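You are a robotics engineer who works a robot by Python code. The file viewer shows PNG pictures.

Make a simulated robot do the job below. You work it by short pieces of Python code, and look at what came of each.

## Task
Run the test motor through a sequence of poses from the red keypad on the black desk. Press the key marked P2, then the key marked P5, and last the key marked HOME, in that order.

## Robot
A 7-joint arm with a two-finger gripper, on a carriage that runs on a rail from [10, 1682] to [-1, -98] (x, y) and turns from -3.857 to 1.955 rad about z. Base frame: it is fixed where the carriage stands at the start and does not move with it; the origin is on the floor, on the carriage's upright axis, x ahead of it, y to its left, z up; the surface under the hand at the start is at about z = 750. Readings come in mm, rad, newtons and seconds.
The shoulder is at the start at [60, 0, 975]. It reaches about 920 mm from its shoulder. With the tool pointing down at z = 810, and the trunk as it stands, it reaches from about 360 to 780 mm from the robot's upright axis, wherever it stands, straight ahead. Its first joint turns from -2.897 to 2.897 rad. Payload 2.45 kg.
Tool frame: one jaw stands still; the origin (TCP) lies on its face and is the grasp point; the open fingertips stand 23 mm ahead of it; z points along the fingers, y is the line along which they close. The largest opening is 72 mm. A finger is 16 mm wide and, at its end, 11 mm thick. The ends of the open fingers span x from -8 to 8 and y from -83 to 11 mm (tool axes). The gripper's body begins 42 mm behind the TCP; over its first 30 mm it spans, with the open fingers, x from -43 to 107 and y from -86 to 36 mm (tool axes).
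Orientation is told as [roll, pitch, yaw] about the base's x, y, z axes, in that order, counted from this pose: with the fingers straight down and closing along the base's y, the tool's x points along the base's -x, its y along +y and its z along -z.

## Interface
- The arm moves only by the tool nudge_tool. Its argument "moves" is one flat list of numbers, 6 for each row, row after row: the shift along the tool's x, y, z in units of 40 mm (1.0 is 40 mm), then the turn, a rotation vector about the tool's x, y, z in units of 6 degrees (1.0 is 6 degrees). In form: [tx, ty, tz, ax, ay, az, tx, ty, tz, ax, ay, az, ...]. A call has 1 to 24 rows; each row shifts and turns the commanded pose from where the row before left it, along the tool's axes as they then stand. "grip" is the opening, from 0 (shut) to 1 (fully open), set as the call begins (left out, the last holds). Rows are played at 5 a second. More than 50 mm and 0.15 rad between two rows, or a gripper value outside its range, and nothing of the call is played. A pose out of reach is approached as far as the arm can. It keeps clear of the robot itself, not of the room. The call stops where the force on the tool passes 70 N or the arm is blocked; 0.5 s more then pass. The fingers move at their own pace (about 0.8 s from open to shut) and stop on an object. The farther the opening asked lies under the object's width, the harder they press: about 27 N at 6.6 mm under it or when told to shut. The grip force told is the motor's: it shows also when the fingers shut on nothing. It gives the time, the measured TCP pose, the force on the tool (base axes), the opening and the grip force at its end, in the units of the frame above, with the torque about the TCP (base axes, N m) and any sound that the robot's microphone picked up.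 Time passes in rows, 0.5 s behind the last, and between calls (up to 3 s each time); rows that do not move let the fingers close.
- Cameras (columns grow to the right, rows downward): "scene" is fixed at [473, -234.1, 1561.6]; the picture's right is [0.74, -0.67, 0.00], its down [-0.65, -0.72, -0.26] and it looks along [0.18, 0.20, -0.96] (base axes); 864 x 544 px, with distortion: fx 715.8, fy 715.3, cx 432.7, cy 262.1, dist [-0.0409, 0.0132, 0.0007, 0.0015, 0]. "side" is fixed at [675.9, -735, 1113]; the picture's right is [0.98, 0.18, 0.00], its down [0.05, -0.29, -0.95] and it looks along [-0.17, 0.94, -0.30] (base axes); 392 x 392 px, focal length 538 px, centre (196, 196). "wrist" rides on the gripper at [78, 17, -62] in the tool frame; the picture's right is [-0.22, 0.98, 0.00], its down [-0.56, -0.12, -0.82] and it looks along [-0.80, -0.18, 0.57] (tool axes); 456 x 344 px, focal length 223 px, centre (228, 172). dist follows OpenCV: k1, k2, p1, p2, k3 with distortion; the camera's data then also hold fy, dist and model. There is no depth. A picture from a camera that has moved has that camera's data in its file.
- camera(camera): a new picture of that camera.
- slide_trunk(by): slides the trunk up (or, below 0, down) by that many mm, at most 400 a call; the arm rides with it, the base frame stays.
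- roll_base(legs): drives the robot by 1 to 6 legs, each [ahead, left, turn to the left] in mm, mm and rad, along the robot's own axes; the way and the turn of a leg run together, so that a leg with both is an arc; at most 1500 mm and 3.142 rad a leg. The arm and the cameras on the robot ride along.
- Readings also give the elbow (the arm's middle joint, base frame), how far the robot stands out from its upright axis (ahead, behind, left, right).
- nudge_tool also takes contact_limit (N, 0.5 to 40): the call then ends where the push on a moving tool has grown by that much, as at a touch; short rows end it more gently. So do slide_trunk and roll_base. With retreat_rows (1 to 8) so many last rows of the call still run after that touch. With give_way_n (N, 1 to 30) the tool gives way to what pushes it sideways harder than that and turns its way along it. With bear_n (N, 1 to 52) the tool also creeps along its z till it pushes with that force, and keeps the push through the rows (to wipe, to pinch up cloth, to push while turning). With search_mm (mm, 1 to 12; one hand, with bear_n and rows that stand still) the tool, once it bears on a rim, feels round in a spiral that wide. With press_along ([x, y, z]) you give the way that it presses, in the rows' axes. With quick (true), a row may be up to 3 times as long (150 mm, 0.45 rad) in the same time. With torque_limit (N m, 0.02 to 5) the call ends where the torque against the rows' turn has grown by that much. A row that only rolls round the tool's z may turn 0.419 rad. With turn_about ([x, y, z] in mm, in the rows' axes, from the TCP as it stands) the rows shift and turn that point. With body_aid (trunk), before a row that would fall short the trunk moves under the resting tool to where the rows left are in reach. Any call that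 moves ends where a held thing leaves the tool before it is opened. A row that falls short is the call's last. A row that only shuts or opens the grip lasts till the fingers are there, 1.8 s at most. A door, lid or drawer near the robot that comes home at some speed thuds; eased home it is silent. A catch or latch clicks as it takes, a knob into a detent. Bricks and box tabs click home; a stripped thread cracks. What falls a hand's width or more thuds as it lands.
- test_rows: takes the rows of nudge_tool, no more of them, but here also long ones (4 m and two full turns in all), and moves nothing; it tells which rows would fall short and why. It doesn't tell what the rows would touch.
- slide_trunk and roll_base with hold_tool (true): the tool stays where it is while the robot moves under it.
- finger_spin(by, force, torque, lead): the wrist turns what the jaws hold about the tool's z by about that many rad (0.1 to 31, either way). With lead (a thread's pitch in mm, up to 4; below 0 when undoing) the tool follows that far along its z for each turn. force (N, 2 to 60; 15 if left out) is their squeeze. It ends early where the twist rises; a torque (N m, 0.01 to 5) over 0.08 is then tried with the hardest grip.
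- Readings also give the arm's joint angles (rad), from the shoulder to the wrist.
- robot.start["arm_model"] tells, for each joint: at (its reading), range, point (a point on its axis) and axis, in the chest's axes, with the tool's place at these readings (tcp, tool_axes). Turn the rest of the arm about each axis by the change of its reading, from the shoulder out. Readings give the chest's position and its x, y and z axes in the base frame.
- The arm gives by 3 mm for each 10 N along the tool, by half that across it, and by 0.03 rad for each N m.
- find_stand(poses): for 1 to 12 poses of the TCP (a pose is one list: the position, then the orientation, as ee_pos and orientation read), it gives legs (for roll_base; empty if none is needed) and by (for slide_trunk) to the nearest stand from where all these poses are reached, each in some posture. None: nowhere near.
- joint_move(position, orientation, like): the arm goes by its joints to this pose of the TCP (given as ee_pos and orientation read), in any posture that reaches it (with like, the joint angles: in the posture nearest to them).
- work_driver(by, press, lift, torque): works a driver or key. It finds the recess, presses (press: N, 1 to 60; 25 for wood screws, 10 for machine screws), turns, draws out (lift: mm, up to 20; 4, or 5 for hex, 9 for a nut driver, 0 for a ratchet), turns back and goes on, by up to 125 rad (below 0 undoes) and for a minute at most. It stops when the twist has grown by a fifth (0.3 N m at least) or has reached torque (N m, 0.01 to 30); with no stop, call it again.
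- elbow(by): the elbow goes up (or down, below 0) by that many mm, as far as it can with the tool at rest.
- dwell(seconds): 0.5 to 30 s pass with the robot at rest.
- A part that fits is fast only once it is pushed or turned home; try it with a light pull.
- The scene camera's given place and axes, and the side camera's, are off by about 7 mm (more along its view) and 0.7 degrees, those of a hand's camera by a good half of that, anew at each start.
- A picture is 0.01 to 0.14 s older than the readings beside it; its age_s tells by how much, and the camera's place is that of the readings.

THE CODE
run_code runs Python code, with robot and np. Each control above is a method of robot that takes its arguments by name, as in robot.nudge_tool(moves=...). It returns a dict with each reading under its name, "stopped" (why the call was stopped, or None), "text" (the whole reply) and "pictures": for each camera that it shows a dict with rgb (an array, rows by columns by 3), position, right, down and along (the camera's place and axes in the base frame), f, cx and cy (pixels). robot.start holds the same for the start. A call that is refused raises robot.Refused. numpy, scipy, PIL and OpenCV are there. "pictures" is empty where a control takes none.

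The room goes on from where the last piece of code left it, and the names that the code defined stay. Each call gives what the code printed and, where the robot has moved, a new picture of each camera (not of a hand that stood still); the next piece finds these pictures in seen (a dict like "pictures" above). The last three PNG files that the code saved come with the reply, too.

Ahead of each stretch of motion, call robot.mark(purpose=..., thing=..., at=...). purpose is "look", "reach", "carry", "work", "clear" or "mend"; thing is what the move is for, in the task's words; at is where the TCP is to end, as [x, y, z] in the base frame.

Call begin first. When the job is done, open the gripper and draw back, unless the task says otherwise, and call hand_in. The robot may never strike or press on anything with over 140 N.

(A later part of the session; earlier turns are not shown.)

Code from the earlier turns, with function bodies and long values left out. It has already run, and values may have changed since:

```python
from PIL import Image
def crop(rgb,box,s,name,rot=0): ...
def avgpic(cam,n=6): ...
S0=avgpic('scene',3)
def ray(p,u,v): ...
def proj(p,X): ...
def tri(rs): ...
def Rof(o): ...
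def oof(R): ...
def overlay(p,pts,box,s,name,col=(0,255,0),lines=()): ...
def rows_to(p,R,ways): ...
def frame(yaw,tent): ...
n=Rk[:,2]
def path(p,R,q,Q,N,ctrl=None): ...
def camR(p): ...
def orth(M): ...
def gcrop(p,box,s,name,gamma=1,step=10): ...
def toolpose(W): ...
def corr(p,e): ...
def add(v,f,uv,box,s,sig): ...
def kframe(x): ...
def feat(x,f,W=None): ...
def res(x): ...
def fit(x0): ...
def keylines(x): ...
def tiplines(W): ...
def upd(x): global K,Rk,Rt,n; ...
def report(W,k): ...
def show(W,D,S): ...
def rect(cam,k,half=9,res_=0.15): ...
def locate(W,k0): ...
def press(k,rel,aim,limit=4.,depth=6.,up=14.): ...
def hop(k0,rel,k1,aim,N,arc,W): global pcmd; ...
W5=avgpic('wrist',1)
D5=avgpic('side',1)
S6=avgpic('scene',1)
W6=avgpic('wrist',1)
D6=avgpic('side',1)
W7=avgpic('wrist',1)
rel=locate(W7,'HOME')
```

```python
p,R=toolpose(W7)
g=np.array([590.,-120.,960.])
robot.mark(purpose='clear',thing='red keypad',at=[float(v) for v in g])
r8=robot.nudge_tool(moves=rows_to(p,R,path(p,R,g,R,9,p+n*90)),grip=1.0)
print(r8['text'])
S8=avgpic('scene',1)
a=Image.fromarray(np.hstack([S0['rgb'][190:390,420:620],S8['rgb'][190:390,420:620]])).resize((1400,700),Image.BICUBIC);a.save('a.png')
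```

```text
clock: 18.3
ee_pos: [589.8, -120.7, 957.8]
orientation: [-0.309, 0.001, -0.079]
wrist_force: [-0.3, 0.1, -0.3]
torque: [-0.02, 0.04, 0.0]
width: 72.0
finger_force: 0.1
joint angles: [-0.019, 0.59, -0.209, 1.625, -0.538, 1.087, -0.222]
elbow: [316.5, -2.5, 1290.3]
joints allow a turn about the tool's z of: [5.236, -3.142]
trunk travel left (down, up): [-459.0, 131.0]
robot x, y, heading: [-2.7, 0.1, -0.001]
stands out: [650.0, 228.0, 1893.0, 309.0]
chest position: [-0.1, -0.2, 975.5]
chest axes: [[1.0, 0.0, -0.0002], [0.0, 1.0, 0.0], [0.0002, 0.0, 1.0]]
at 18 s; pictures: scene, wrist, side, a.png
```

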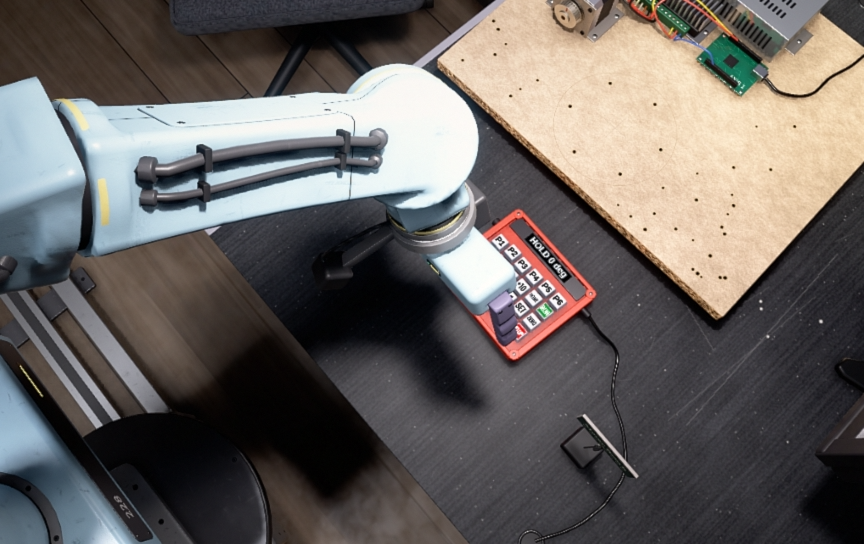

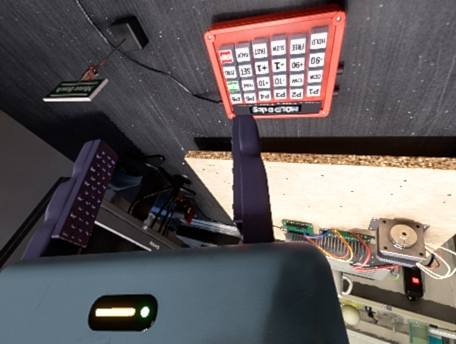

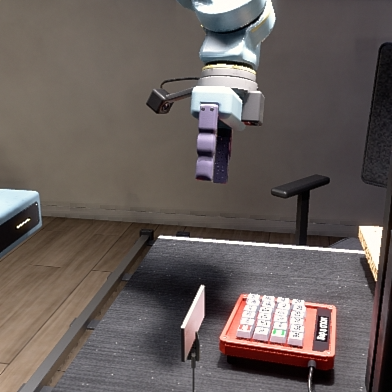

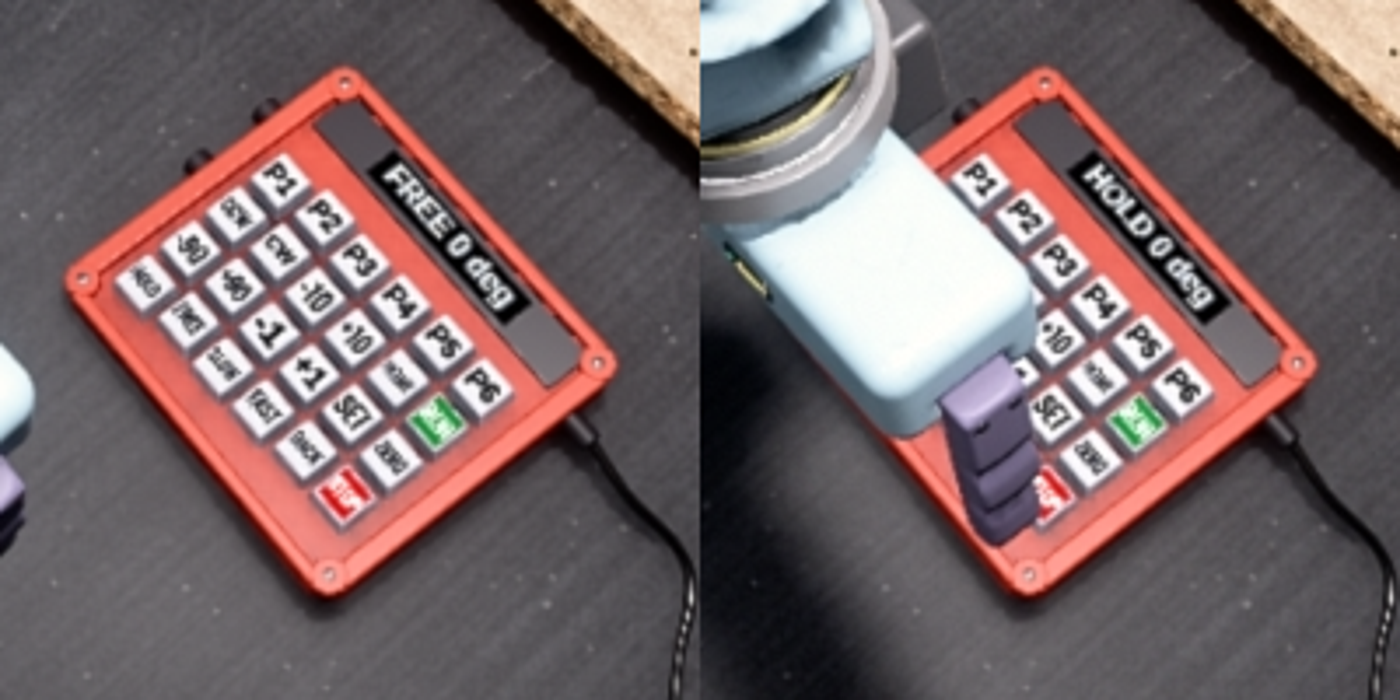

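Request:
hand_in()

```text
Handed in.
```

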